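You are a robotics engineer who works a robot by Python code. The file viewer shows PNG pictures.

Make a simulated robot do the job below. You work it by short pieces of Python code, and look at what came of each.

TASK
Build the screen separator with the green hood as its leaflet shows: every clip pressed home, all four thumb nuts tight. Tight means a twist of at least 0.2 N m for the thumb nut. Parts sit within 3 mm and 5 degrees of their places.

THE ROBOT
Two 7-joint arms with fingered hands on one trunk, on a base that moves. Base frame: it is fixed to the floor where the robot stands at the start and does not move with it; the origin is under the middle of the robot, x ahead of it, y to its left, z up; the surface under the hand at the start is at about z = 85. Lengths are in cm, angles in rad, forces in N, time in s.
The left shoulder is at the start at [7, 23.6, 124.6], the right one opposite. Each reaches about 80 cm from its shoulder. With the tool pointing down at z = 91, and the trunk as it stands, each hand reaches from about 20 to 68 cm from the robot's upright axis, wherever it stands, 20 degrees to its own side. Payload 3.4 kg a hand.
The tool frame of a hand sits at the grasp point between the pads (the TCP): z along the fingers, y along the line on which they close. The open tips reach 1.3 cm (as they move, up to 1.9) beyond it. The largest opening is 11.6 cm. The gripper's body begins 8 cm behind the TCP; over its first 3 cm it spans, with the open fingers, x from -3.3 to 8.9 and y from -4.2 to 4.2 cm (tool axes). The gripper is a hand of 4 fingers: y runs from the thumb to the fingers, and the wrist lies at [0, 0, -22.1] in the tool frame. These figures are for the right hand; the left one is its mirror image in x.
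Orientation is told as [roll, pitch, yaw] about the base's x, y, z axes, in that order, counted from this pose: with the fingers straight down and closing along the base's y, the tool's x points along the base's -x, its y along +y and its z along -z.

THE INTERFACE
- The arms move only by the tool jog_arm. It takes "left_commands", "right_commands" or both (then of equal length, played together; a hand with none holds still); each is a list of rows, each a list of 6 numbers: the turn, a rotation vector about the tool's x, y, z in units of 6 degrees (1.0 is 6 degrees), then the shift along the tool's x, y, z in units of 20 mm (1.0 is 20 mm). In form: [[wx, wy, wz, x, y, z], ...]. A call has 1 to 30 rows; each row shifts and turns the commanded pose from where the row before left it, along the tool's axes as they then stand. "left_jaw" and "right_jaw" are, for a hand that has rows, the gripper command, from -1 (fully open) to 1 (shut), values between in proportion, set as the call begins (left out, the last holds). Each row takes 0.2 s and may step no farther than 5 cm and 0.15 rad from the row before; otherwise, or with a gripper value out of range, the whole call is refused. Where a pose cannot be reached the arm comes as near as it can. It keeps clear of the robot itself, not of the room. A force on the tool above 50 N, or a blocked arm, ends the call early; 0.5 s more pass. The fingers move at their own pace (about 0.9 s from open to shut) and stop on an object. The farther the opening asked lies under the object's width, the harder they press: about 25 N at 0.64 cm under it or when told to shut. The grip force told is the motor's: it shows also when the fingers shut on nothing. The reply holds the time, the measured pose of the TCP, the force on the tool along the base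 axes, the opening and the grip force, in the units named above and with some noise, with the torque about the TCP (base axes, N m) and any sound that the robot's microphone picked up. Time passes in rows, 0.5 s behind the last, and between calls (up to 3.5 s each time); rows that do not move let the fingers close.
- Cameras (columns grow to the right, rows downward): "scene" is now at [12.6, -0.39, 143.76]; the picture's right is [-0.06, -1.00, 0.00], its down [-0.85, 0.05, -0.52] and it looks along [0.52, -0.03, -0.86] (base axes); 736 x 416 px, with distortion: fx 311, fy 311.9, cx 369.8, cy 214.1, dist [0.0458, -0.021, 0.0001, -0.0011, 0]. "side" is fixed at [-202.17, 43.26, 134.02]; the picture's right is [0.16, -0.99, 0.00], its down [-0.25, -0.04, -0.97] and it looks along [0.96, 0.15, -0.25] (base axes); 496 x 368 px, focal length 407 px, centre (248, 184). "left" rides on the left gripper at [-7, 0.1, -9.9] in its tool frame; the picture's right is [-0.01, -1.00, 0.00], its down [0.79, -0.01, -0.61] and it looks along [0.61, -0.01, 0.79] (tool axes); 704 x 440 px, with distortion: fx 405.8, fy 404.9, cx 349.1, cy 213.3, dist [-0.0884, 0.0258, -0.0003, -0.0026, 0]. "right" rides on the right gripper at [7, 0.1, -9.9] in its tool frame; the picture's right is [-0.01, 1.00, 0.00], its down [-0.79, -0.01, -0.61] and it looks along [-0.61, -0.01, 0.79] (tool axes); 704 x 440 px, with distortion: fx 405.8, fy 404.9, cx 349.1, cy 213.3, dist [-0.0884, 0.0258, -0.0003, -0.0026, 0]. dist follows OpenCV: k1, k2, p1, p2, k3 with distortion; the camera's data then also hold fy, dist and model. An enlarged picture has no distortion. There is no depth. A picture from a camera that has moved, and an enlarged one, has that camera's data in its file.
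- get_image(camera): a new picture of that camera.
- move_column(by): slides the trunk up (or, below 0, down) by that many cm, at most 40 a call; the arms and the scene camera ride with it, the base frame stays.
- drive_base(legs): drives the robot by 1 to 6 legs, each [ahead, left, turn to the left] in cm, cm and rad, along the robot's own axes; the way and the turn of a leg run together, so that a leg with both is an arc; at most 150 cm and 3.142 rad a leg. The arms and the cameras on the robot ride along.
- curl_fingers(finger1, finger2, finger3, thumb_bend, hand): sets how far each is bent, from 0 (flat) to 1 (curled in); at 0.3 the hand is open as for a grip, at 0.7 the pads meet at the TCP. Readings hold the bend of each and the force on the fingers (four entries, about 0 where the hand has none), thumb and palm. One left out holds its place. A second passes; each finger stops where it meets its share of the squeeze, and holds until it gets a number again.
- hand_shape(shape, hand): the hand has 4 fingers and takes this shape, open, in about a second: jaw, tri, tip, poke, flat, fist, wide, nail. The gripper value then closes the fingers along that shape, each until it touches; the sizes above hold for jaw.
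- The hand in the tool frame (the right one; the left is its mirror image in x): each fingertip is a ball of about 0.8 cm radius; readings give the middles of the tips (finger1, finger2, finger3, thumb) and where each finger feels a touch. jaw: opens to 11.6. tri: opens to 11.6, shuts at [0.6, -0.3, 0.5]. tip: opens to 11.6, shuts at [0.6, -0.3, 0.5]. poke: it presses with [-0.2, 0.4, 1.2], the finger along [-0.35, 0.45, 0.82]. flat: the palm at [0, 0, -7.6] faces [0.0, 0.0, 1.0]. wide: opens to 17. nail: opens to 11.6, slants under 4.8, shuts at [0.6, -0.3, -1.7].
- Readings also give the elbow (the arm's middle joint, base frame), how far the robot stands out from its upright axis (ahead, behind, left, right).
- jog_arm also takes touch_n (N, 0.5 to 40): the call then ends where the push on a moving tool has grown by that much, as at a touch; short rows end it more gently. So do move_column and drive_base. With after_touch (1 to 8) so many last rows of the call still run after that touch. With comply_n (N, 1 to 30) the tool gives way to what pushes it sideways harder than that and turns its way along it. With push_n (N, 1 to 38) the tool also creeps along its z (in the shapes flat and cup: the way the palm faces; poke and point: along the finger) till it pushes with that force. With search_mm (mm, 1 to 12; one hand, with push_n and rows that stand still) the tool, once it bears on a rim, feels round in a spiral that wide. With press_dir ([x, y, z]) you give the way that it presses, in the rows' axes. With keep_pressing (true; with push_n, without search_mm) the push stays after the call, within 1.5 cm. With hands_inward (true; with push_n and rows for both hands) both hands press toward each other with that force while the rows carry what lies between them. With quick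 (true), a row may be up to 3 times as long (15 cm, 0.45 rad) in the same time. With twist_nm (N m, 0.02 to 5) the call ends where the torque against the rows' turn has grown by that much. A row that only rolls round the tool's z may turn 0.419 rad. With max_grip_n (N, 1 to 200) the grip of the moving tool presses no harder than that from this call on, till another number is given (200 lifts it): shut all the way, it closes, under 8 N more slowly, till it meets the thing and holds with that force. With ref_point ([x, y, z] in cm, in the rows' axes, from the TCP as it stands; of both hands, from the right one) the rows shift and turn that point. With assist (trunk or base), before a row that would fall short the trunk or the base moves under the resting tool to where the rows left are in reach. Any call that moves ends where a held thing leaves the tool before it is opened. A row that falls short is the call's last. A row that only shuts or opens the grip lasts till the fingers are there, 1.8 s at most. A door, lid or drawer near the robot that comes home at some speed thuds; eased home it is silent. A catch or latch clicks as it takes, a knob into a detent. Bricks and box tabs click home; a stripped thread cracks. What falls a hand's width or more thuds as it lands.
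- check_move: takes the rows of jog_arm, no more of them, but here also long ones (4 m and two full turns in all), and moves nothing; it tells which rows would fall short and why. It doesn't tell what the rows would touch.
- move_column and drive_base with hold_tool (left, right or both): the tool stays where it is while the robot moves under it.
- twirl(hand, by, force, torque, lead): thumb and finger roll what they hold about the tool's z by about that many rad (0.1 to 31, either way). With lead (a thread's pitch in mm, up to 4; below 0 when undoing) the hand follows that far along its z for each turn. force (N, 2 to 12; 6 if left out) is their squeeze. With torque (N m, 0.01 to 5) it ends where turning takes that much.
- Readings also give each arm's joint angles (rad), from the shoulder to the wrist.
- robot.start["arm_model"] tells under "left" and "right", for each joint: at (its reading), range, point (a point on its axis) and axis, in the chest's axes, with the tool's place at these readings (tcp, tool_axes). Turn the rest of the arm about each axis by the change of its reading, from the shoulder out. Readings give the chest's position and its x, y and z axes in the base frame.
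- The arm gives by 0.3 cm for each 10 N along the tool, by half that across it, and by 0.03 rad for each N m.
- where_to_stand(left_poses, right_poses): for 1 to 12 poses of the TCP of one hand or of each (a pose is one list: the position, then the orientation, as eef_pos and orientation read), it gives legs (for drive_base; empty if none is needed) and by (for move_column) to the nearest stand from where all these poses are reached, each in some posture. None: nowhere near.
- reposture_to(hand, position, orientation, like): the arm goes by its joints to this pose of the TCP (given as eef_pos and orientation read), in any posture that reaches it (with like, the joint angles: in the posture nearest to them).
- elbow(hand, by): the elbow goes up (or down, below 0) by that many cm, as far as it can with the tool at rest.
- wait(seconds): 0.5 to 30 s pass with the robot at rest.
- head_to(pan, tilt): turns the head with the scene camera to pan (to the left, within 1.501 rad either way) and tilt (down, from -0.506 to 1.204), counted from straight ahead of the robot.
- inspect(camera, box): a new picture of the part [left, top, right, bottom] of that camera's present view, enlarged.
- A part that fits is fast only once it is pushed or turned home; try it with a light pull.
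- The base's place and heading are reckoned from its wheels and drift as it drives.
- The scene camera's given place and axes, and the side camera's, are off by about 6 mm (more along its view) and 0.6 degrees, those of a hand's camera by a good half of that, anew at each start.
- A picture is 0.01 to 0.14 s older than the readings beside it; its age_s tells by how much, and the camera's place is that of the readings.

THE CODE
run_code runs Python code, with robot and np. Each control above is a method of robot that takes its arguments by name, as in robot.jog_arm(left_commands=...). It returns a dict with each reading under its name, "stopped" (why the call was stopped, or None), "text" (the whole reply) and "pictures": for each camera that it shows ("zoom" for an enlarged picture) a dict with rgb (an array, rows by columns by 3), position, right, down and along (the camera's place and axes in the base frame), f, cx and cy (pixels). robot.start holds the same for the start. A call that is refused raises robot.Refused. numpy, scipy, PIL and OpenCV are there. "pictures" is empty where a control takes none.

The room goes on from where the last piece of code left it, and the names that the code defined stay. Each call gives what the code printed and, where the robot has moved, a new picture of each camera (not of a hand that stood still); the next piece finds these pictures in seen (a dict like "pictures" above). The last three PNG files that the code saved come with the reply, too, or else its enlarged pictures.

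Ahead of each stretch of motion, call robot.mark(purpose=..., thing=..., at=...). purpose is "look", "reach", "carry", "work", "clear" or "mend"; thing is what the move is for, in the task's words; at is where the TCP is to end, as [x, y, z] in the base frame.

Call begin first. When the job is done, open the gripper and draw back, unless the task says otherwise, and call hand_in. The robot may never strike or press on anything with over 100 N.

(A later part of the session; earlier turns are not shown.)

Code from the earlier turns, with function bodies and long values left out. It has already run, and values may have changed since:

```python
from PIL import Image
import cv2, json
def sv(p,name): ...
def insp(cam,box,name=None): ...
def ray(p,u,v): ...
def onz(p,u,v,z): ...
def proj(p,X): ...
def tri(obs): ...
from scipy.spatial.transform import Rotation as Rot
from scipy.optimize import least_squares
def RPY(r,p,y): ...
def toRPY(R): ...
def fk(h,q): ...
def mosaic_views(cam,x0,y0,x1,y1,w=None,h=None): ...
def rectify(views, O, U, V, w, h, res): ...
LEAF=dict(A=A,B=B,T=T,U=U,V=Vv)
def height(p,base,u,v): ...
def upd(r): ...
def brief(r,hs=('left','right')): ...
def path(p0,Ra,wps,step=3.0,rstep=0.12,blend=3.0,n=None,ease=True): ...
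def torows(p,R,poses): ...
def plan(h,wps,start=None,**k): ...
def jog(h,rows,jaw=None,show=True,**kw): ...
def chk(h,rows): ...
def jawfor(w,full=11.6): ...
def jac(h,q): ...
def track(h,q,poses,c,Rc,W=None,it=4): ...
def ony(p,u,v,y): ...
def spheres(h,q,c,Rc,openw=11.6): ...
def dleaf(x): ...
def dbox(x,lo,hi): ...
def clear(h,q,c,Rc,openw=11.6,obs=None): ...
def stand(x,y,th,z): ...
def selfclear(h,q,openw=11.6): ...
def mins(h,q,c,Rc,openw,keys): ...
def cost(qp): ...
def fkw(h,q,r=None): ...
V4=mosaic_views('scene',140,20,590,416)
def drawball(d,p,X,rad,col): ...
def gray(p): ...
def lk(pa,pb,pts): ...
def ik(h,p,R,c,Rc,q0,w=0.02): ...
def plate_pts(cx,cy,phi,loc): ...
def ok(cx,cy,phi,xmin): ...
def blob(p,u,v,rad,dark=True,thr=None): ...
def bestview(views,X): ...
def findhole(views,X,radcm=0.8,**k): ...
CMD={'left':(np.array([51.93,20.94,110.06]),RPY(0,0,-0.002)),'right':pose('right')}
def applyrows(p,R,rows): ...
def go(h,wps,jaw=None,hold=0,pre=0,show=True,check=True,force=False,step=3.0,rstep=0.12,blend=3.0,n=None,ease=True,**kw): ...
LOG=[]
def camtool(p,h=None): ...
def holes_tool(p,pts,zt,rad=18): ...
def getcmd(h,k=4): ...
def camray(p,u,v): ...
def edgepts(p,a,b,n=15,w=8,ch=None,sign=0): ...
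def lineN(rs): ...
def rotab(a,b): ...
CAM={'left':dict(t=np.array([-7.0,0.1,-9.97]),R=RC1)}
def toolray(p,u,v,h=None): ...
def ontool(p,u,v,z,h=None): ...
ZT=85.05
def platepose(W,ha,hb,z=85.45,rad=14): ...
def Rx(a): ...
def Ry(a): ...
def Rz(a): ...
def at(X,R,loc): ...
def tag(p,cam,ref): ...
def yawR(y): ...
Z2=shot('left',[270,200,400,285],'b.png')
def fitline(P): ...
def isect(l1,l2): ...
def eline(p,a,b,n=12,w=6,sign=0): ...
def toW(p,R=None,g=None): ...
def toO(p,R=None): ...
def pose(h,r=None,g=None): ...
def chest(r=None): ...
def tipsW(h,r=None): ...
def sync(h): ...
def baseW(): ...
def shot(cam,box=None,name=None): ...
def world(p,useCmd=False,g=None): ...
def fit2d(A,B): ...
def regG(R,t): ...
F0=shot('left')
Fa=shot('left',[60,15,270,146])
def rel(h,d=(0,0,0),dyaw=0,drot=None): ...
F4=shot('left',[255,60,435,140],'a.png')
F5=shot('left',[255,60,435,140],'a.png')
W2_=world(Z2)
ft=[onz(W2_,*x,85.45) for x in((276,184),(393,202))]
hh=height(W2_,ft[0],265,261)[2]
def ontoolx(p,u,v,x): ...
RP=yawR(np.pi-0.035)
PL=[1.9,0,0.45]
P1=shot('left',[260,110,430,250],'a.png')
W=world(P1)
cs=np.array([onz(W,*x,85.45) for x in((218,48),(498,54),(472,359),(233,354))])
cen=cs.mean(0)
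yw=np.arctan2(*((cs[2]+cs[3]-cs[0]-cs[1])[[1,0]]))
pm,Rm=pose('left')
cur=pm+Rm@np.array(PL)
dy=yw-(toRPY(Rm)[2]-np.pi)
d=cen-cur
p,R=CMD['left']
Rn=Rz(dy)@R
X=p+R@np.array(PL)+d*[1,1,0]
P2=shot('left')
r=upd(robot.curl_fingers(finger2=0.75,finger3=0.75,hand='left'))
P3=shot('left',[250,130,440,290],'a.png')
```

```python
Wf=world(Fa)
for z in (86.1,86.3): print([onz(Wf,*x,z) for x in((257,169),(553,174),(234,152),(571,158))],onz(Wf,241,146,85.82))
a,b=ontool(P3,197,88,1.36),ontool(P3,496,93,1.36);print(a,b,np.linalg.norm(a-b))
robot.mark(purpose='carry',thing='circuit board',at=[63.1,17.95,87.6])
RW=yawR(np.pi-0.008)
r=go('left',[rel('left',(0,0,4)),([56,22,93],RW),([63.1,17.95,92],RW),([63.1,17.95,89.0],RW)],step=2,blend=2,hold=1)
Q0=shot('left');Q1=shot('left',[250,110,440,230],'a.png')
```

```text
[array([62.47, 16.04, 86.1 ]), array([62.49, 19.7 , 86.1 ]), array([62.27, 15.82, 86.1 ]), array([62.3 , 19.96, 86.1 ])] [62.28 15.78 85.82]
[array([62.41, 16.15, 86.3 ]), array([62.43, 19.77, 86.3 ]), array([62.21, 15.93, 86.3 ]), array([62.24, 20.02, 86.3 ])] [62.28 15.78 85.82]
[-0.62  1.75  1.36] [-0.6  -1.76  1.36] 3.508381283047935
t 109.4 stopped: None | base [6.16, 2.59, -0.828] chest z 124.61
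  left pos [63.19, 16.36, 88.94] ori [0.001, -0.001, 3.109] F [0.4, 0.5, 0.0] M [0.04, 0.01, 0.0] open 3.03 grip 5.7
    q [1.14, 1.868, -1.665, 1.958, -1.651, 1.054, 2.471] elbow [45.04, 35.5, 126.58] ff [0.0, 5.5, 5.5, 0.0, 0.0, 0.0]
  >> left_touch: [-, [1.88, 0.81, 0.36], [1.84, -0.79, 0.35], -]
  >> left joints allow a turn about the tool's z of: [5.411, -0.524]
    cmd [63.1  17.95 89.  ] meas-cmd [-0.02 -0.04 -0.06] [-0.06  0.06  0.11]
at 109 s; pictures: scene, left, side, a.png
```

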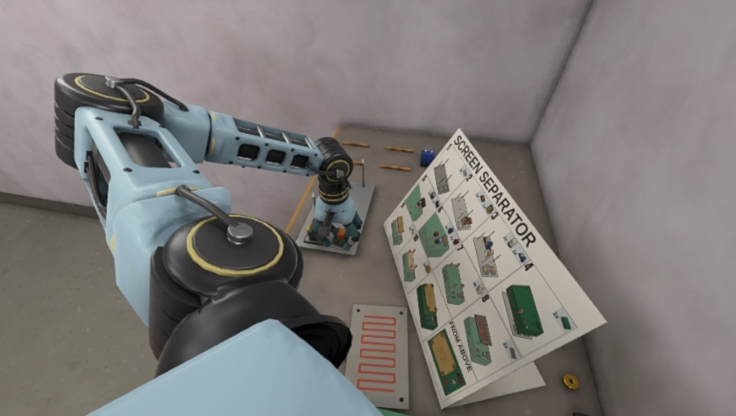

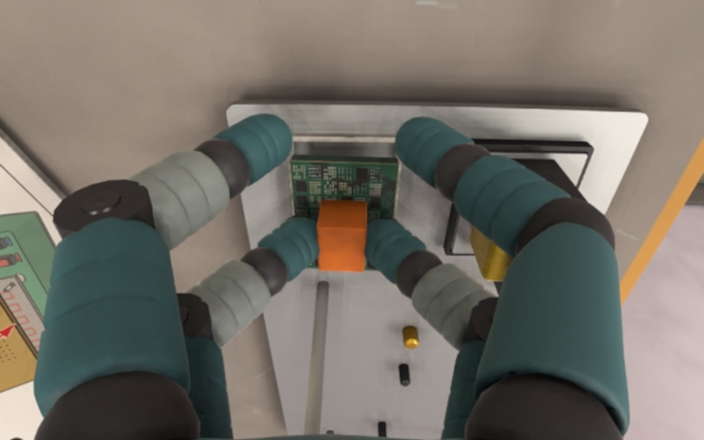

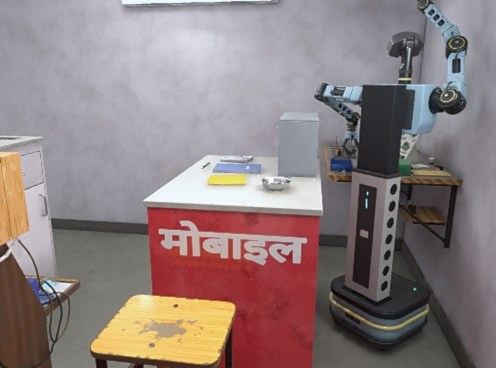

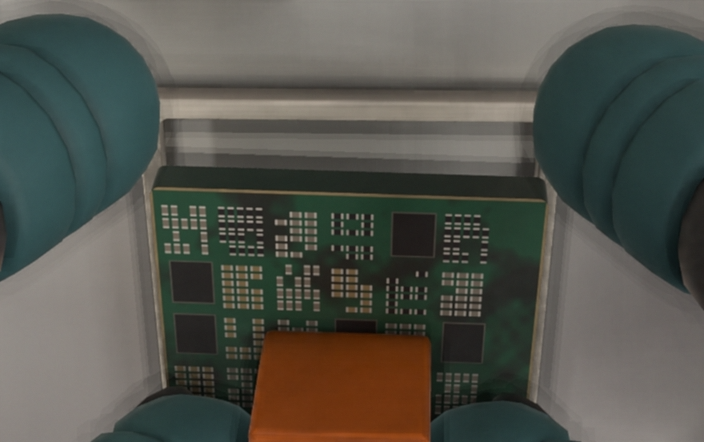

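```python
def projtool(p,X,h=None):
    c=CAM[h or p['cam']];q=dict(p);q['position']=c['t'];q['right'],q['down'],q['along']=c['R'].T;return proj(q,X)
def pnp_tool(obs,c0,prior=(0.02,)*6):
    """obs: (pic,uv,X model in tool frame at the reference); returns rotation vector about c0 and shift"""
    def f(x):
        R=Rot.from_rotvec(x[:3]).as_matrix()
        return np.r_[np.concatenate([projtool(p,R@(np.array(X)-c0)+c0+x[3:])[0]-uv for p,uv,X in obs]),x*np.array(prior)]
    s=least_squares(f,np.zeros(6),loss='soft_l1');return s.x,np.abs(s.fun[:-6]).mean()
def trackpose(pa,pb,pts,c0,win=25):
    a=np.array([x[:2] for x in pts],np.float32).reshape(-1,1,2)
    b,st,er=cv2.calcOpticalFlowPyrLK(gray(pa),gray(pb),a,None,winSize=(win,win),maxLevel=2)
    return pnp_tool([(pb,b[i,0],ontool(pa,*pts[i])) for i in range(len(pts)) if st[i]],np.array(c0,float))
Q2=shot('left',[250,130,440,290])
pts=[(u,v,1.36) for u,v in((222,118),(266,118),(306,122),(349,122),(395,120),(435,122),(228,160),(266,162),(348,163),(390,165),(431,165),(231,198),(432,201),(265,200))]+[(281,388,-0.12),(404,390,-0.12),(277,270,-0.12),(410,272,-0.12)]
x,e=trackpose(P3,Q2,pts,[1.9,0,0.35]);print('rot deg',np.degrees(x[:3]),'shift',x[3:],e)
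W=world(Q1)
fi=eline(Q1,(180,119),(520,122),w=4)
a,b=onz(W,163,119,86.2),onz(W,535,122,86.2);print('frame inner',a,b,[onz(W,*(fi[0]+fi[1]*k),86.2) for k in(-170,170)])
print('side walls',onz(W,146,200,86.2),onz(W,161,380,86.2),onz(W,554,220,86.2),onz(W,537,380,86.2))
W0=world(Q0);lL=eline(Q0,(245,200),(283,410),w=4);lN=eline(Q0,(250,104),(630,112),w=2.5);lR=eline(Q0,(645,125),(612,195),w=4)
a,b=onz(W0,*isect(lL,lN),85.82),onz(W0,*isect(lR,lN),85.82);print('plate',a,b,np.linalg.norm(a-b))
pm,Rm=pose('left');Rp=Rot.from_rotvec(x[:3]).as_matrix();c0=np.array([1.9,0,.35])
for X in([-0.62,1.75,1.76],[-0.6,-1.76,1.76],[4.35,1.77,1.76],[4.37,-1.74,1.76]): print(pm+Rm@(Rp@(np.array(X)-c0)+c0+x[3:]))
```

```text
rot deg [-0.34 -6.62  2.57] shift [0.04 0.04 0.13] 8.683941939054565
frame inner [62.45 16.15 86.2 ] [62.46 19.7  86.2 ] [array([62.43, 16.32, 86.2 ]), array([62.45, 19.56, 86.2 ])]
side walls [63.34 15.91 86.2 ] [65.58 15.88 86.2 ] [63.54 19.97 86.2 ] [65.54 19.95 86.2 ]
plate [61.14 13.79 85.82] [61.22 28.84 85.82] 15.043185491205568
[62.26 16.23 87.37]
[62.46 19.73 87.33]
[67.19 15.95 86.79]
[67.39 19.46 86.75]
at 109 s; pictures: 329_zoom.png
```

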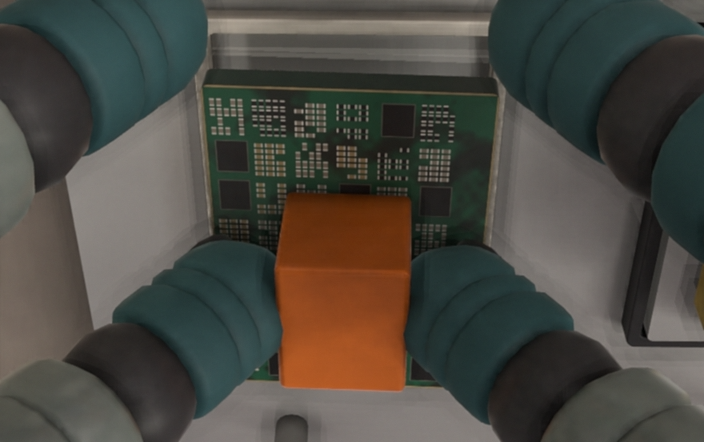

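```python
def ncc(pa,pb,uv,guess=None,win=14,srch=14):
    A=np.asarray(pa['rgb']).astype(np.float32);B=np.asarray(pb['rgb']).astype(np.float32)
    g=np.array(guess if guess is not None else uv,float)
    T=cv2.getRectSubPix(A,(2*win+1,2*win+1),tuple(map(float,uv)));S=cv2.getRectSubPix(B,(2*(win+srch)+1,)*2,tuple(map(float,g)))
    m=cv2.matchTemplate(S,T,cv2.TM_CCOEFF_NORMED);_,mx,_,(i,j)=cv2.minMaxLoc(m);di=dj=0
    if 0<i<2*srch: di=(m[j,i-1]-m[j,i+1])/(2*(m[j,i-1]-2*mx+m[j,i+1]))
    if 0<j<2*srch: dj=(m[j-1,i]-m[j+1,i])/(2*(m[j-1,i]-2*mx+m[j+1,i]))
    return g+[i+di-srch,j+dj-srch],mx
def trackpose(pa,pb,pts,c0,win=16,srch=12):
    obs=[]
    for x in pts:
        uv,s=ncc(pa,pb,x[:2],win=win,srch=srch)
        if s>0.6: obs.append((pb,uv,ontool(pa,*x)))
    return pnp_tool(obs,np.array(c0,float))+(len(obs),)
pts=[(u,v,1.36) for u,v in((228,118),(266,118),(306,122),(349,122),(395,120),(435,122),(232,160),(266,162),(310,160),(348,163),(390,165),(431,165),(235,198),(436,201),(255,205))]+[(345,389,-0.12),(290,380,-0.12),(396,382,-0.12)]
x,e,n=trackpose(P3,Q2,pts,[1.9,0,0.35]);print('rot deg',np.degrees(x[:3]),'shift',x[3:],e,n)
Rp=Rot.from_rotvec(x[:3]).as_matrix()
CB=np.array([pm+Rm@(Rp@(np.array(X)-c0)+c0+x[3:]) for X in([-0.62,1.75,1.76],[-0.6,-1.76,1.76],[4.35,1.77,1.76],[4.37,-1.74,1.76])]);print(CB,CB.mean(0))
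```

```text
rot deg [ 1.88 -0.03  0.03] shift [ 0.   -0.    0.03] 0.39247851453585625 18
[[62.44 16.21 87.1 ]
 [62.49 19.72 87.21]
 [67.41 16.16 87.09]
 [67.46 19.66 87.2 ]] [64.95 17.94 87.15]
at 109 s; pictures: none, as the robot has not moved
```

```python
p,R=CMD['left'];lb=np.array([1.875,-0.05,1.79]);X=p+R@lb
Rn=Rz(0.009)@R@Rx(np.radians(-1.6))
r=go('left',[at(X+[0.05,0,-0.7],Rn,lb)],n=3,hold=1)
Q3=shot('left',[250,110,440,230],'a.png')
r=go('left',[rel('left',(0,0,-1.1))],step=0.15,ease=False,touch_n=4)
Q4=shot('left',[250,110,440,230],'b.png')
```

```text
t 110.4 stopped: None | base [6.16, 2.59, -0.828] chest z 124.61
  left pos [63.3, 16.4, 88.41] ori [0.026, 0.001, 3.121] F [0.4, -0.5, 0.5] M [-0.04, 0.01, 0.0] open 3.03 grip 5.7
    q [1.136, 1.866, -1.684, 1.939, -1.634, 1.009, 2.454] elbow [45.04, 35.5, 126.58] ff [0.0, 5.6, 5.5, 0.0, 0.0, 0.0]
  >> left_touch: [-, [1.88, 0.75, 0.4], [1.87, -0.84, 0.43], -]
  >> left joints allow a turn about the tool's z of: [5.411, -0.524]
    cmd [63.15 17.98 88.3 ] meas-cmd [ 0.03 -0.03  0.11] [ 0.11 -0.06  0.28]
t 112.0 stopped: stopped in row 6 (left hand): the force on the tool changed by as much as was asked; the commanded pose now lies on the row's line, as far along as the tool got | base [6.16, 2.59, -0.828] chest z 124.61
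  left pos [63.4, 16.35, 87.94] ori [0.026, 0.003, 3.121] F [-0.2, 0.7, 2.1] M [0.01, -0.05, 0.01] open 3.03 grip 6.6
    q [1.129, 1.857, -1.689, 1.934, -1.637, 0.998, 2.459] elbow [45.11, 35.73, 126.22] ff [0.0, 6.3, 6.7, 0.0, 0.1, 0.0]
  >> left_touch: [-, [1.92, 0.79, 0.32], [1.88, -0.79, 0.24], -]
  >> left joints allow a turn about the tool's z of: [5.411, -0.524]
  >> stopped in row 6 (left hand): the force on the tool changed by as much as was asked; the commanded pose now lies on the row's line, as far along as the tool got
at 112 s; pictures: scene, left, side, a.png, b.png
```

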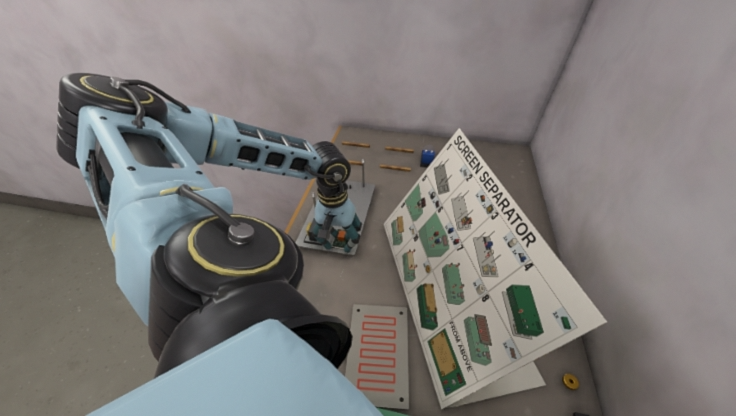

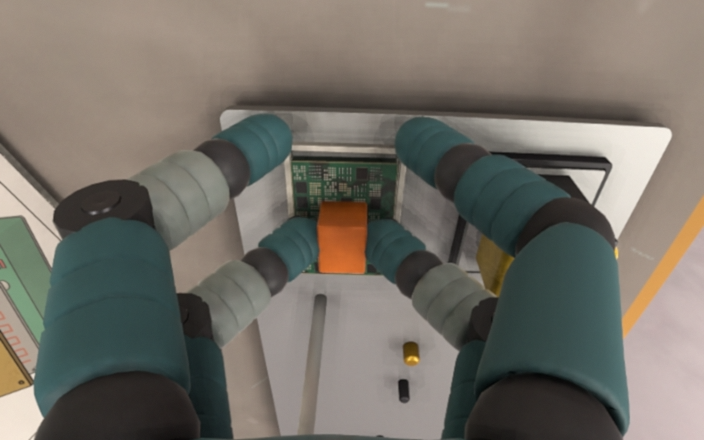

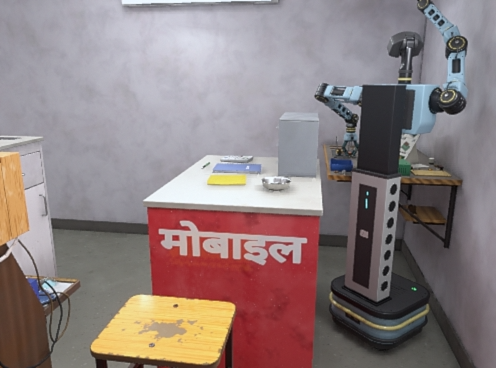

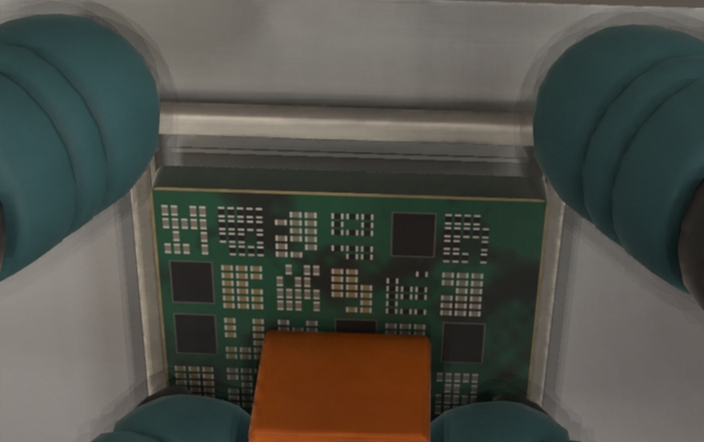

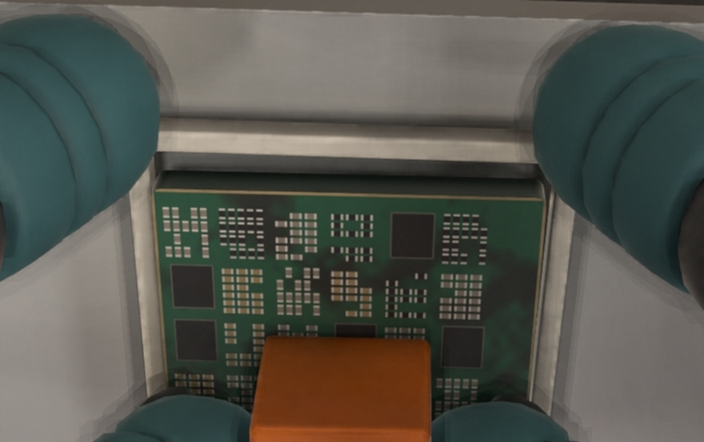

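```python
r=go('left',[rel('left',(-0.16,-0.02,0.05)),rel('left',(-0.16,-0.02,-0.8))],step=0.13,blend=0.01,ease=False,touch_n=5)
Q5=shot('left',[250,110,440,230],'a.png');Q6=shot('left',[250,200,440,320],'b.png')
```

```text
t 114.0 stopped: stopped in row 7 (left hand): the force on the tool changed by as much as was asked; the commanded pose now lies on the row's line, as far along as the tool got | base [6.16, 2.59, -0.828] chest z 124.6
  left pos [63.26, 16.37, 87.77] ori [0.026, 0.003, 3.121] F [-0.2, 0.5, 2.1] M [0.03, -0.01, -0.03] open 3.03 grip 6.3
    q [1.122, 1.859, -1.689, 1.937, -1.641, 0.991, 2.463] elbow [45.08, 35.65, 126.39] ff [0.1, 6.6, 6.6, 0.0, 0.0, 0.1]
  >> left_touch: [-, [1.87, 0.88, 0.47], [1.85, -0.79, 0.34], -]
  >> left joints allow a turn about the tool's z of: [5.411, -0.524]
  >> heard: snap
  >> stopped in row 7 (left hand): the force on the tool changed by as much as was asked; the commanded pose now lies on the row's line, as far along as the tool got
at 114 s; pictures: scene, side, a.png, b.png
```

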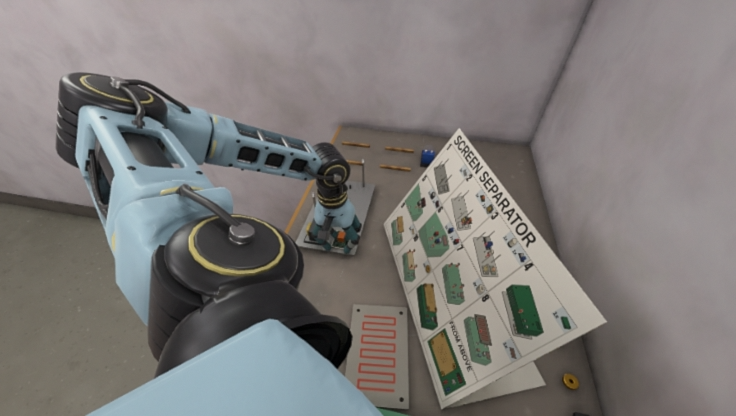

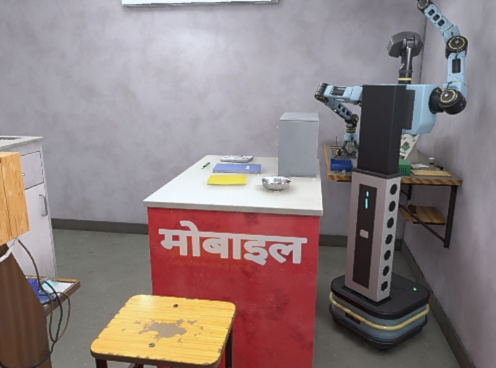

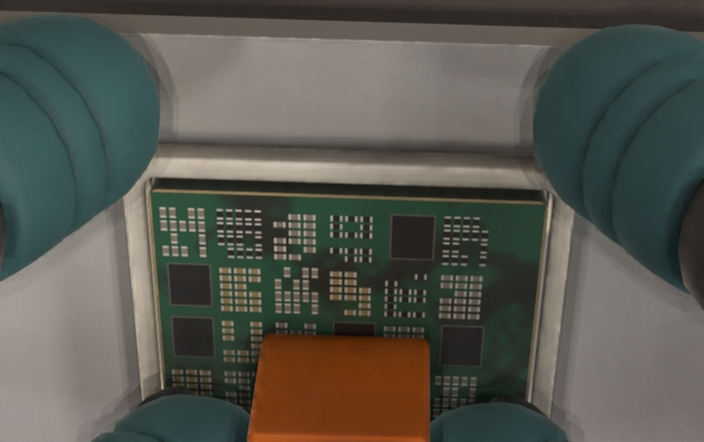

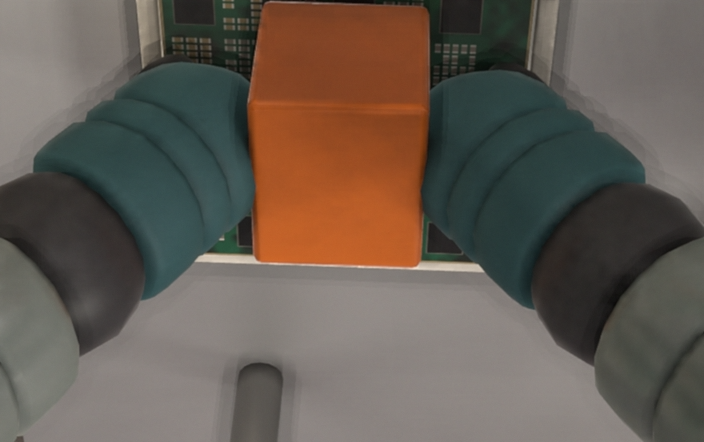

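```python
robot.mark(purpose='work',thing='circuit board (light pull)',at=CMD['left'][0].round(1).tolist())
r=go('left',[rel('left',(0,0,0.24))],n=1,hold=3)
Q7=shot('left',[250,110,440,230])
W=world(Q6);print('rod R',onz(W,261,378,85.82))
robot.mark(purpose='reach',thing='base plate',at=[71.9,21.25,92.1])
RB=yawR(np.pi-0.005)
r=go('left',[rel('left',(0,0,3.5)),([63.6,19.5,98.5],RB),([71.9,21.25,99],RB),([71.9,21.25,97.2],RB)],jaw=jawfor(3.6),pre=2,step=2.2,blend=2)
B0=shot('left')
```

```text
t 114.8 stopped: None | base [6.16, 2.59, -0.828] chest z 124.6
  left pos [63.37, 16.36, 87.77] ori [0.026, -0.001, 3.121] F [0.5, 0.0, -1.8] M [0.0, 0.03, 0.02] open 3.03 grip 5.5
    q [1.122, 1.861, -1.688, 1.941, -1.639, 0.995, 2.464] elbow [45.08, 35.65, 126.39] ff [0.1, 5.3, 5.7, 0.0, 0.0, 0.0]
  >> left_mean force: [-0.58, -0.07, -1.3]
  >> left_touch: [-, [1.81, 0.81, 0.39], [1.94, -0.74, 0.34], -]
  >> right_mean force: [0.0, -0.07, 0.1]
  >> left joints allow a turn about the tool's z of: [5.411, -0.524]
    cmd [63.04 17.93 87.93] meas-cmd [ 0.22 -0.02 -0.16] [0.3  0.04 0.37]
rod R [70.19 16.87 85.82]
t 118.8 stopped: None | base [6.16, 2.59, -0.828] chest z 124.68
  left pos [72.26, 19.58, 97.25] ori [0.0, -0.003, 3.112] F [-0.8, 0.1, 0.2] M [-0.03, 0.0, 0.02] open 3.6 grip 0.0
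    q [1.203, 1.805, -1.438, 1.613, -1.494, 1.342, 2.175] elbow [46.29, 34.52, 126.65] ff [0.0, 0.0, 0.0, 0.0, 0.0, 0.0]
  >> left joints allow a turn about the tool's z of: [5.061, -0.698]
    cmd [71.9  21.25 97.2 ] meas-cmd [0.16 0.11 0.05] [0.   0.17 0.11]
at 119 s; pictures: scene, left, side, 352_zoom.png
```

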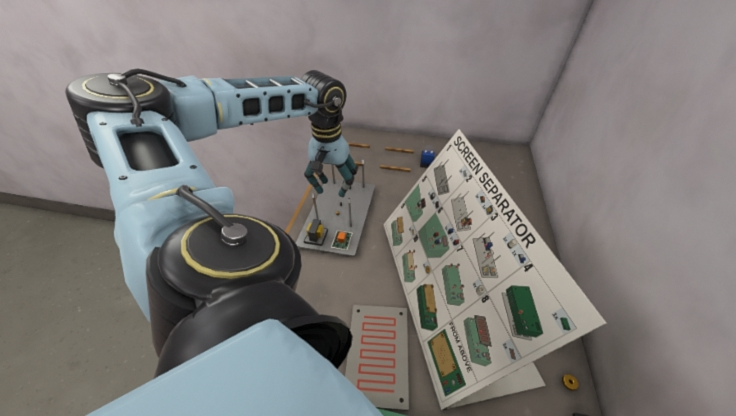

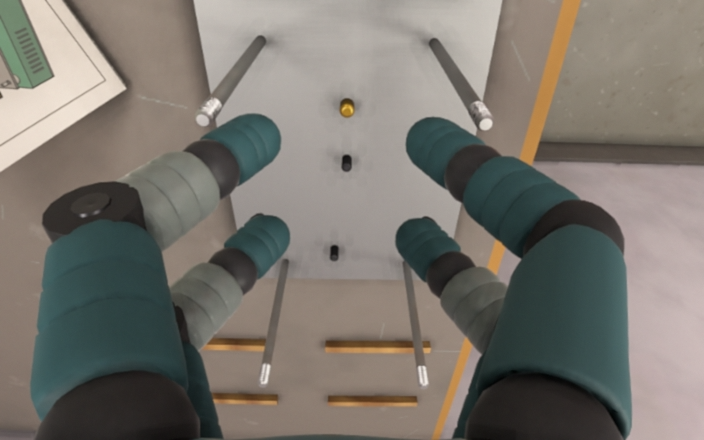

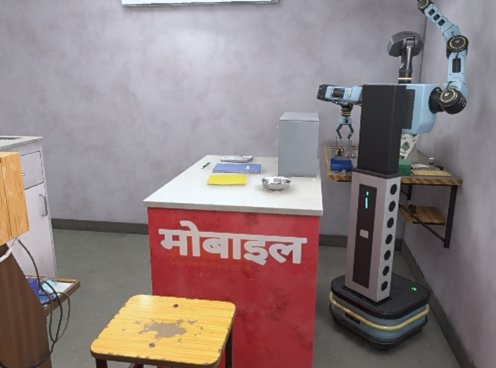

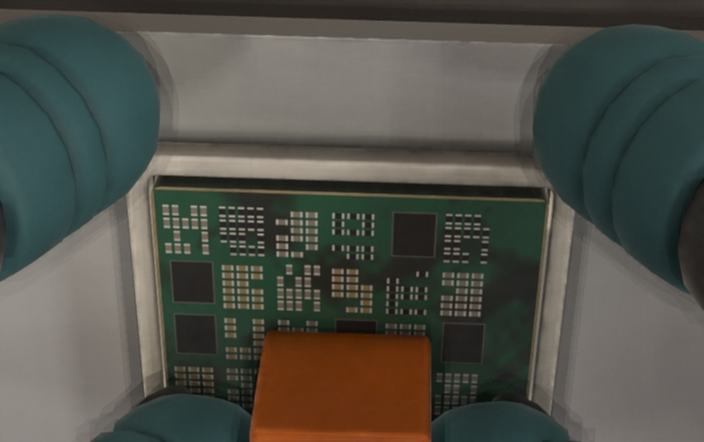

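```python
B1=shot('left',[185,20,375,140]);B2=shot('left',[320,20,510,140]);B3=shot('left',[290,85,408,185]);B4=shot('left',[245,230,445,395])
Image.fromarray(np.vstack([np.hstack([B1['rgb'],B2['rgb']]),np.hstack([B3['rgb'],B4['rgb']])])).save('a.png')
```

```text
at 119 s; pictures: a.png
```

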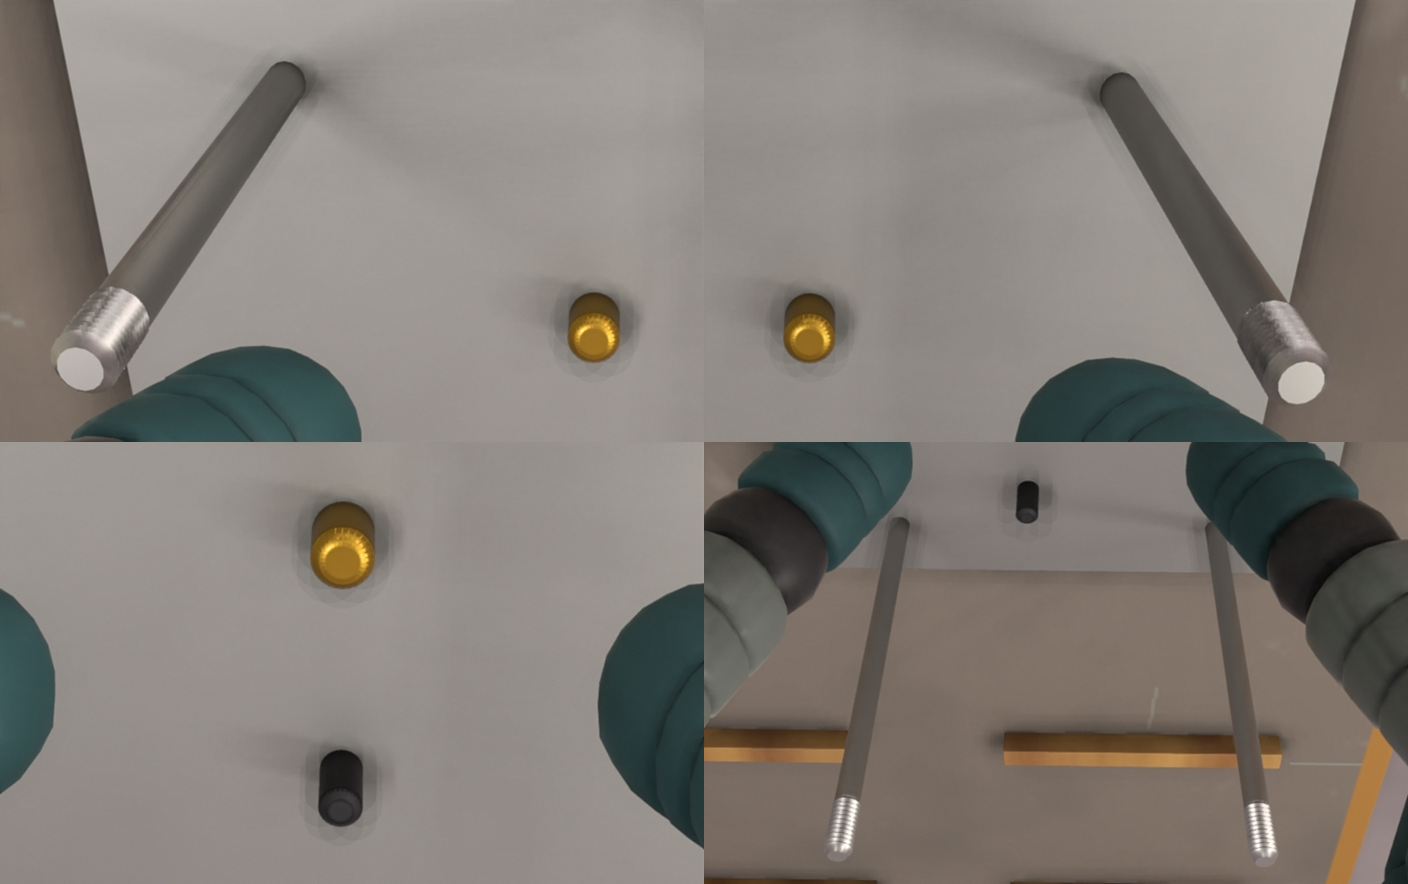

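```python
w1,w2,w3,w4=[world(x) for x in(B1,B2,B3,B4)]
tR=blob(B1,80,369,34,dark=False,thr=.6)[0];tL=blob(B2,1301-704,382,34,dark=False,thr=.6)[0];print(tR,tL)
for z in(95.2,95.4,95.6):
    a,b=onz(w1,*tR,z),onz(w2,*tL,z);print(z,a,b,np.linalg.norm(a-b))
a,b=onz(w1,286,80,85.82),onz(w2,1119-704,91,85.82);print('feet',a,b,np.linalg.norm(a-b))
g0=onz(w3,343,532-442,85.82);print('gold',g0,height(w3,g0,342,562-442),'dia',64/w3['f']*(g0-w3['position'])@w3['along'])
k0=onz(w3,341,769-442,85.82);print('black1',k0,height(w3,k0,340,811-442),'dia',43/w3['f']*(k0-w3['position'])@w3['along'])
k1=onz(w4,1028-704,489-442,85.82);print('black2',k1,height(w4,k1,1027-704,517-442))
for (u,v),(u2,v2) in(((901,524),(838,853)),((1214,528),(1264,859))):
    f0=onz(w4,u-704,v-442,85.82);print('far rod',f0,height(w4,f0,u2-704,v2-442))
print('thread start',height(w1,a,122,317),'far edge',onz(w4,300,571-442,85.82),'batten',onz(w4,1004-704,732-442,ZT),onz(w4,1280-704,737-442,ZT))
print('leaflet corner',onz(world(B0),127,89,ZT))
Wp=world(P2);print('switch top',[onz(Wp,u,v,87.3) for u,v in((285,78),(371,111),(396,58),(308,22))])
```

```text
[ 79.63 368.24] [597.14 382.29]
95.2 [70.3  16.84 95.2 ] [70.36 25.97 95.2 ] 9.127591064834467
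95.4 [70.22 16.92 95.4 ] [70.27 25.9  95.4 ] 8.975988398764608
95.6 [70.13 17.   95.6 ] [70.18 25.82 95.6 ] 8.824385732694758
feet [70.11 17.02 85.82] [70.16 25.82 85.82] 8.807407985637884
gold [73.57 21.4  85.82] [73.57 21.4  86.77] dia 0.81034902497969
black1 [76.98 21.38 85.82] [76.98 21.38 86.95] dia 0.5946637729198869
black2 [84.19 20.54 85.82] [84.2  20.55 86.92]
far rod [85.55 16.97 85.82] [85.54 16.94 95.55]
far rod [85.6  25.73 85.82] [85.6  25.73 95.57]
thread start [70.13 17.05 94.43] far edge [87.39 19.79 85.82] batten [96.18 19.49 85.05] [96.32 29.07 85.05]
leaflet corner [72.89  8.82 85.05]
switch top [array([48.48, 27.99, 87.3 ]), array([49.37, 30.03, 87.3 ]), array([48.08, 30.6 , 87.3 ]), array([47.24, 28.65, 87.3 ])]
at 119 s; pictures: none, as the robot has not moved
```

```python
r=go('left',[rel('left',(0.1,0.05,0.9))],n=1,hold=3,jaw=jawfor(10.8),max_grip_n=18,show=False)
r=go('left',[([72.0,21.3,92.1],RB)],step=1.5,hold=1)
B5=shot('left')
r=go('left',[],hold=6,jaw=jawfor(8.7));print(r['left_fingertips'])
```

```text
t 121.3 stopped: None | base [6.16, 2.59, -0.828] chest z 124.68
  left pos [72.36, 19.52, 92.25] ori [-0.001, -0.003, 3.112] F [0.0, 0.2, -0.1] M [0.02, 0.05, 0.01] open 10.89 grip 0.2
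    q [1.127, 1.749, -1.518, 1.562, -1.485, 1.187, 2.166] elbow [47.39, 33.54, 125.38] ff [0.0, 0.0, 0.0, 0.0, 0.1, 0.1]
  >> left joints allow a turn about the tool's z of: [5.061, -0.698]
    cmd [72.  21.3 92.1] meas-cmd [0.16 0.01 0.15] [0.06 0.17 0.11]
t 123.4 stopped: None | base [6.16, 2.58, -0.828] chest z 124.67
  left pos [72.39, 19.55, 92.21] ori [-0.001, -0.003, 3.114] F [1.4, -0.5, 0.9] M [0.03, 0.05, 0.03] open 8.88 grip 2.9
    q [1.126, 1.749, -1.518, 1.562, -1.485, 1.185, 2.168] elbow [47.39, 33.54, 125.38] ff [1.7, 0.0, 0.0, 0.0, 0.8, 0.0]
  >> left_mean force: [0.63, -0.47, 0.11]
  >> left_touch: [[-2.11, 4.75, -2.47], -, -, [-2.07, -4.59, -1.84]]
  >> right_mean force: [0.11, 0.03, 0.1]
  >> left joints allow a turn about the tool's z of: [5.061, -0.698]
    cmd [72.  21.3 92.1] meas-cmd [0.19 0.04 0.11] [0.06 0.17 0.22]
[[-1.91, 5.6, 0.55], [1.91, 4.55, 0.57], [1.85, -4.56, 0.46], [-1.9, -5.4, 0.48]]
at 123 s; pictures: scene, left, side
```

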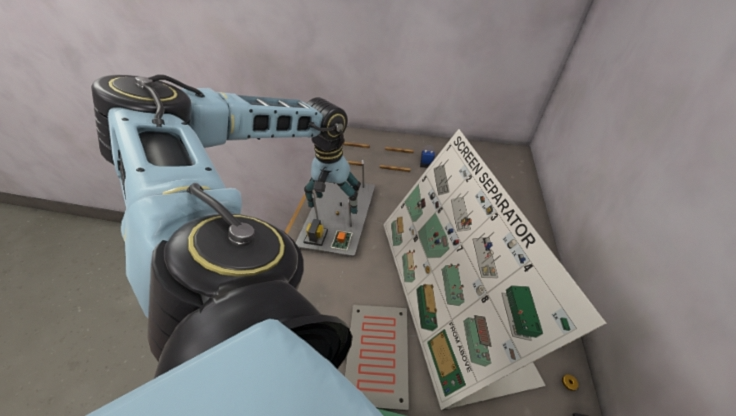

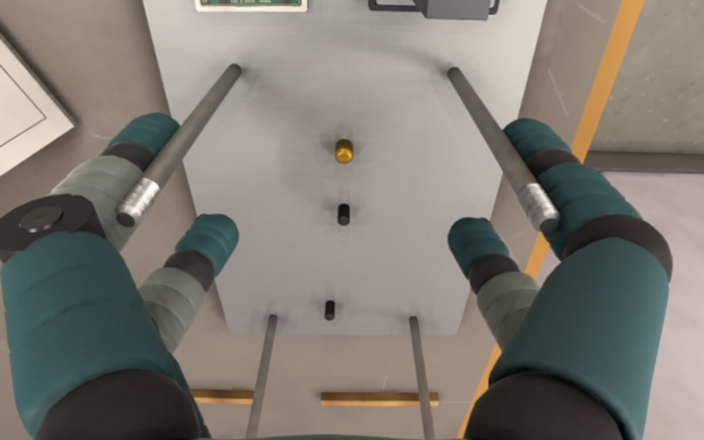

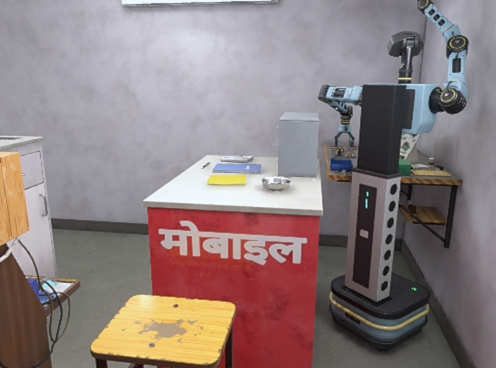

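```python
robot.mark(purpose='carry',thing='base plate',at=[50.3,19.0,92.1])
r=go('left',[],hold=5,jaw=1);print(r['left_fingertips'])
B6=shot('left')
r=go('left',[rel('left',(-2.2,-0.2,0))],step=0.45,ease=False,touch_n=16,hold=1)
B7=shot('left');print([ncc(B6,B7,x,win=10,srch=30)[0]-x for x in((344,151),(329,310),(236,68),(453,72))])
```

```text
t 124.8 stopped: None | base [6.16, 2.59, -0.828] chest z 124.67
  left pos [72.41, 19.53, 92.22] ori [-0.001, -0.001, 3.115] F [1.8, -1.0, 1.1] M [0.05, 0.0, 0.06] open 6.98 grip 18.0
    q [1.126, 1.749, -1.518, 1.562, -1.487, 1.187, 2.169] elbow [47.39, 33.54, 125.38] ff [18.5, 0.0, 0.1, 0.1, 16.7, 0.0]
  >> left_mean force: [1.79, -1.51, 0.34]
  >> left_touch: [[-1.93, 4.69, -1.97], -, -, [-2.05, -4.62, 0.51]]
  >> right_mean force: [0.27, -0.07, -0.22]
  >> left joints allow a turn about the tool's z of: [5.061, -0.698]
    cmd [72.  21.3 92.1] meas-cmd [0.21 0.02 0.12] [0.06 0.06 0.28]
[[-1.88, 5.16, 0.62], [1.88, 1.69, 0.19], [1.91, -1.74, 0.32], [-1.82, -5.15, 0.51]]
t 126.4 stopped: None | base [6.15, 2.59, -0.828] chest z 124.67
  left pos [70.52, 19.43, 92.09] ori [-0.001, 0.001, 3.113] F [9.3, -1.0, -0.6] M [0.1, 0.04, -0.03] open 6.99 grip 18.0
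    q [1.112, 1.808, -1.524, 1.669, -1.504, 1.162, 2.217] elbow [46.33, 34.93, 126.48] ff [18.9, 0.0, 0.1, 0.0, 18.6, 0.1]
  >> left_touch: [[-1.93, 4.72, -1.87], -, -, [-1.88, -4.64, 0.39]]
  >> left joints allow a turn about the tool's z of: [5.236, -0.698]
    cmd [69.8 21.1 92.1] meas-cmd [ 0.52  0.07 -0.01] [ 0.06 -0.06  0.16]
[array([-0.67,  1.62]), array([-2.61,  0.32]), array([0.25, 0.86]), array([-0.01,  3.59])]
at 126 s; pictures: scene, left, side
```

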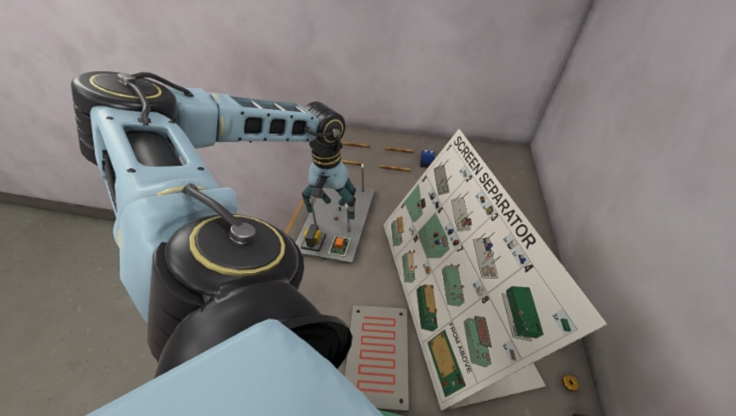

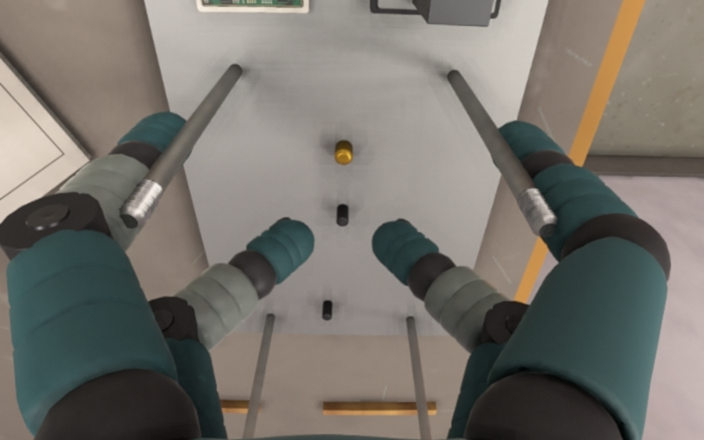

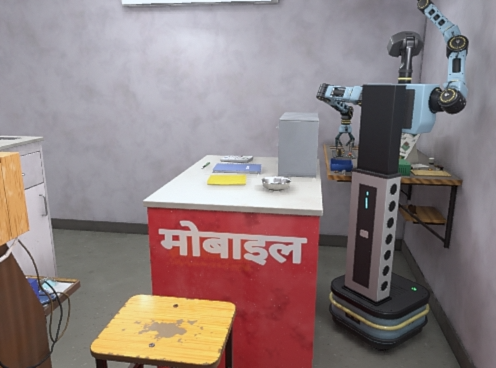

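```python
def baseplate(P,gold,blk2,rad=14):
    W=world(P);a=onz(W,*gold,86.3);b=onz(W,*blk2,86.38);d=b-a
    yaw=np.arctan2(d[1],d[0])-np.arctan2(-0.8,10.63);return a-Rz(yaw)@[3.42,0,0],yaw
def bp2(P):
    g=ncc(B6,P,(344,151),win=13,srch=25)[0];k=ncc(B6,P,(329,310),win=12,srch=25)[0];return baseplate(P,g,k)
print(bp2(B6),bp2(B7))
r=go('left',[([62.5,19.1,92.1],yawR(np.pi+0.0))],step=0.9,hold=1)
B8=shot('left');print(bp2(B8))
```

```text
(array([70.23, 21.31, 86.3 ]), np.float64(-0.007589177100279426)) (array([68.37, 21.18, 86.3 ]), np.float64(-0.021940201676693763))
t 128.9 stopped: stopped in row 11 (left hand): the held thing left the tool; the commanded pose is now the measured one | base [6.16, 2.58, -0.828] chest z 124.73
  left pos [63.3, 17.86, 92.01] ori [0.003, -0.003, 3.111] F [0.4, -0.5, -0.1] M [0.02, -0.01, -0.01] open 1.4 grip 0.2
    q [1.11, 1.953, -1.571, 1.997, -1.592, 1.11, 2.416] elbow [43.48, 36.99, 128.02] ff [0.1, 0.0, 0.0, 0.0, 0.0, 0.0]
  >> left joints allow a turn about the tool's z of: [5.411, -0.524]
  >> stopped in row 11 (left hand): the held thing left the tool; the commanded pose is now the measured one
(array([62.05, 17.78, 86.3 ]), np.float64(0.1282364451923904))
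at 129 s; pictures: scene, left, side
```

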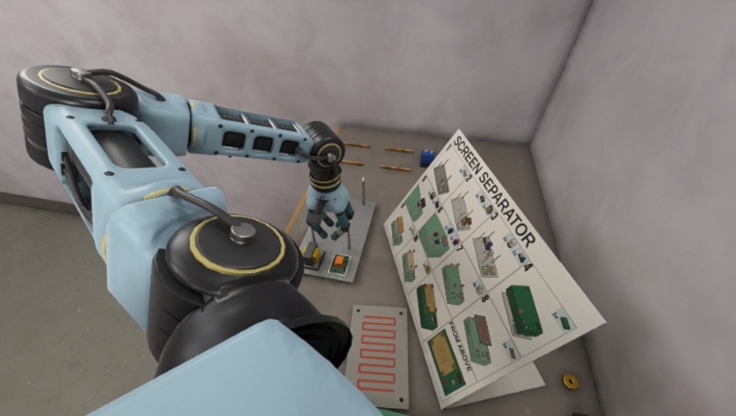

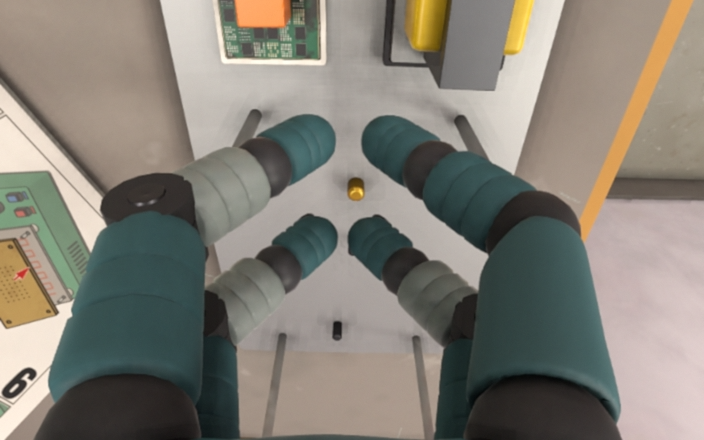

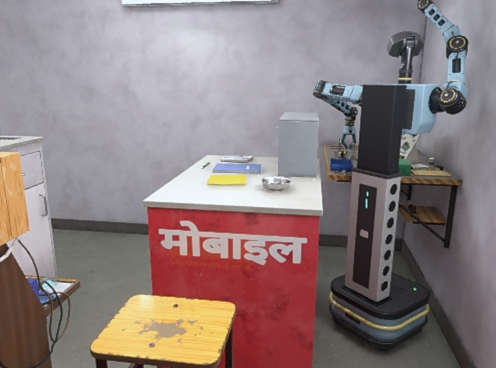

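```python
print(baseplate(B8,(355.5,188),(337,330)))
W=world(B8);print('rods',onz(W,255,116,85.82),onz(W,461,121,85.82),onz(W,282,337,85.82),onz(W,416,339,85.82))
print(CMD['left'][0],toRPY(CMD['left'][1]),tipsW('left'))
```

```text
(array([62.97, 19.94, 86.3 ]), np.float64(-0.018917787527350474))
rods [63.06 15.55 85.82] [63.19 24.37 85.82] [78.53 15.21 85.82] [78.62 24.06 85.82]
[63.   19.22 92.11] [0.   0.   3.14] [[61.26 18.2  91.66]
 [65.01 18.21 91.6 ]
 [65.11 20.72 91.66]
 [61.18 21.07 91.48]]
at 129 s; pictures: none, as the robot has not moved
```

```python
robot.mark(purpose='mend',thing='base plate',at=[62.8,19.95,91.45])
r=go('left',[([62.8,19.95,91.45],yawR(np.pi-0.015))],n=3,hold=1,jaw=jawfor(6.0),max_grip_n=200)
B9=shot('left')
robot.mark(purpose='carry',thing='base plate',at=[47.4,19.1,91.45])
r=go('left',[([62.0,19.95,91.45],yawR(np.pi-0.015)),([56.5,19.1,91.45],yawR(np.pi))],step=0.7,touch_n=20,blend=.3)
B10=shot('left')
```

```text
t 130.3 stopped: None | base [6.16, 2.59, -0.828] chest z 124.73
  left pos [62.98, 18.32, 91.37] ori [-0.001, -0.004, 3.105] F [0.0, -0.4, 0.8] M [0.06, 0.0, 0.0] open 5.97 grip 0.2
    q [1.098, 1.958, -1.59, 1.99, -1.593, 1.08, 2.395] elbow [43.35, 36.76, 128.15] ff [0.0, 0.1, 0.0, 0.0, 0.0, 0.0]
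  >> left joints allow a turn about the tool's z of: [5.411, -0.524]
    cmd [62.8  19.95 91.45] meas-cmd [ 0.01 -0.09 -0.08] [0.06 0.23 0.28]
t 133.7 stopped: None | base [6.15, 2.59, -0.828] chest z 124.64
  left pos [56.99, 17.8, 91.43] ori [0.001, 0.0, 3.114] F [8.6, 1.9, 0.4] M [-0.02, 0.19, -0.07] open 5.96 grip 0.1
    q [1.049, 2.087, -1.62, 2.243, -1.695, 1.016, 2.555] elbow [40.42, 37.87, 129.87] ff [0.0, 3.9, 4.6, 0.0, 0.0, 0.1]
  >> left_touch: [-, [1.14, 4.28, -1.54], [1.11, -4.63, -2.34], -]
  >> left joints allow a turn about the tool's z of: [5.585, -0.349]
    cmd [56.5  19.1  91.45] meas-cmd [ 0.34  0.08 -0.02] [-0.06  0.   -0.06]
at 134 s; pictures: scene, left, side
```

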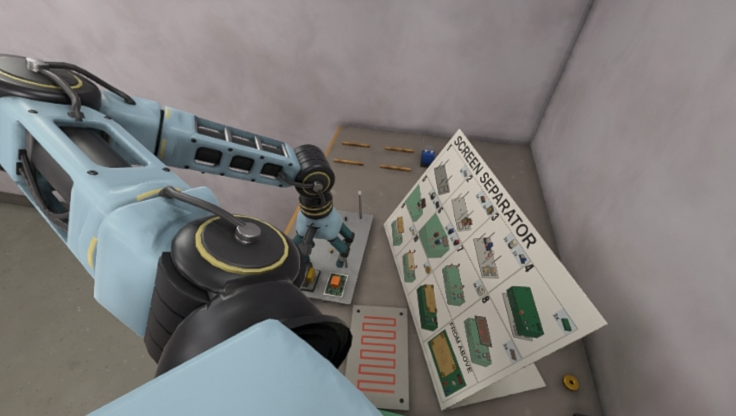

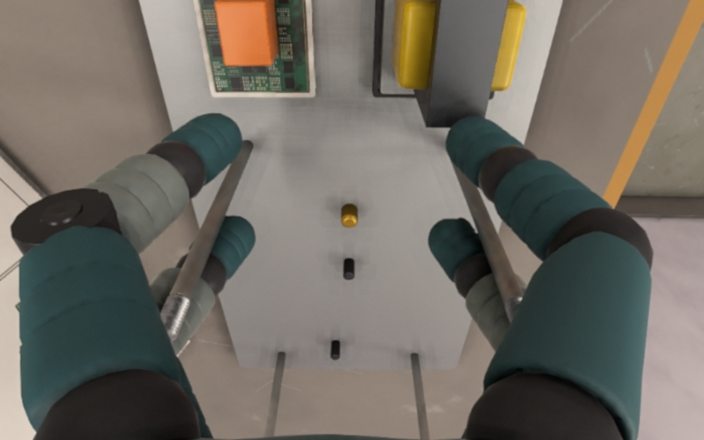

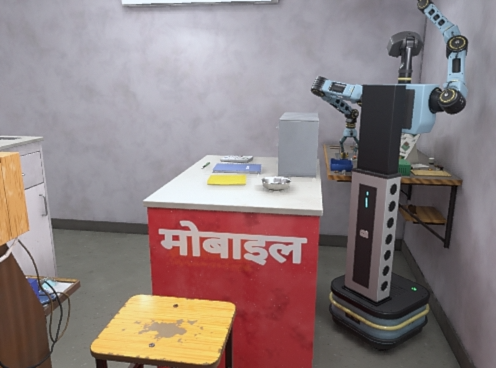

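```python
print(baseplate(B10,(349,215.5),(335.5,349.5)))
p,R=CMD['left']
for wps in ([([47.5,19.05,91.45],yawR(np.pi))],[([47.5,19.05,91.45],Ry(0.1)@yawR(np.pi))]):
    chk('left',torows(p,R,path(p,R,wps,step=0.8)))
```

```text
(array([57.86, 19.37, 86.3 ]), np.float64(0.003394387901207052))
left hand would fall short: row 11, 12 (row 11: joint 4 at its end (1 is at the shoulder); short by 0.4 cm and 0.0 rad; the last pose is in reach with the trunk moved by 5.0 cm; with assist the robot looks for a place from which the rows are in reach)
left fingertips at the last pose, as now bent (base frame): [[45.7, 14.3, 91.0], [49.5, 14.2, 91.1], [49.7, 21.7, 91.1], [45.9, 21.9, 91.0]]
every row is in reach
left fingertips at the last pose, as now bent (base frame): [[45.6, 14.3, 91.2], [49.4, 14.2, 90.9], [49.6, 21.7, 90.9], [45.8, 21.9, 91.2]]
at 134 s; pictures: scene, side
```

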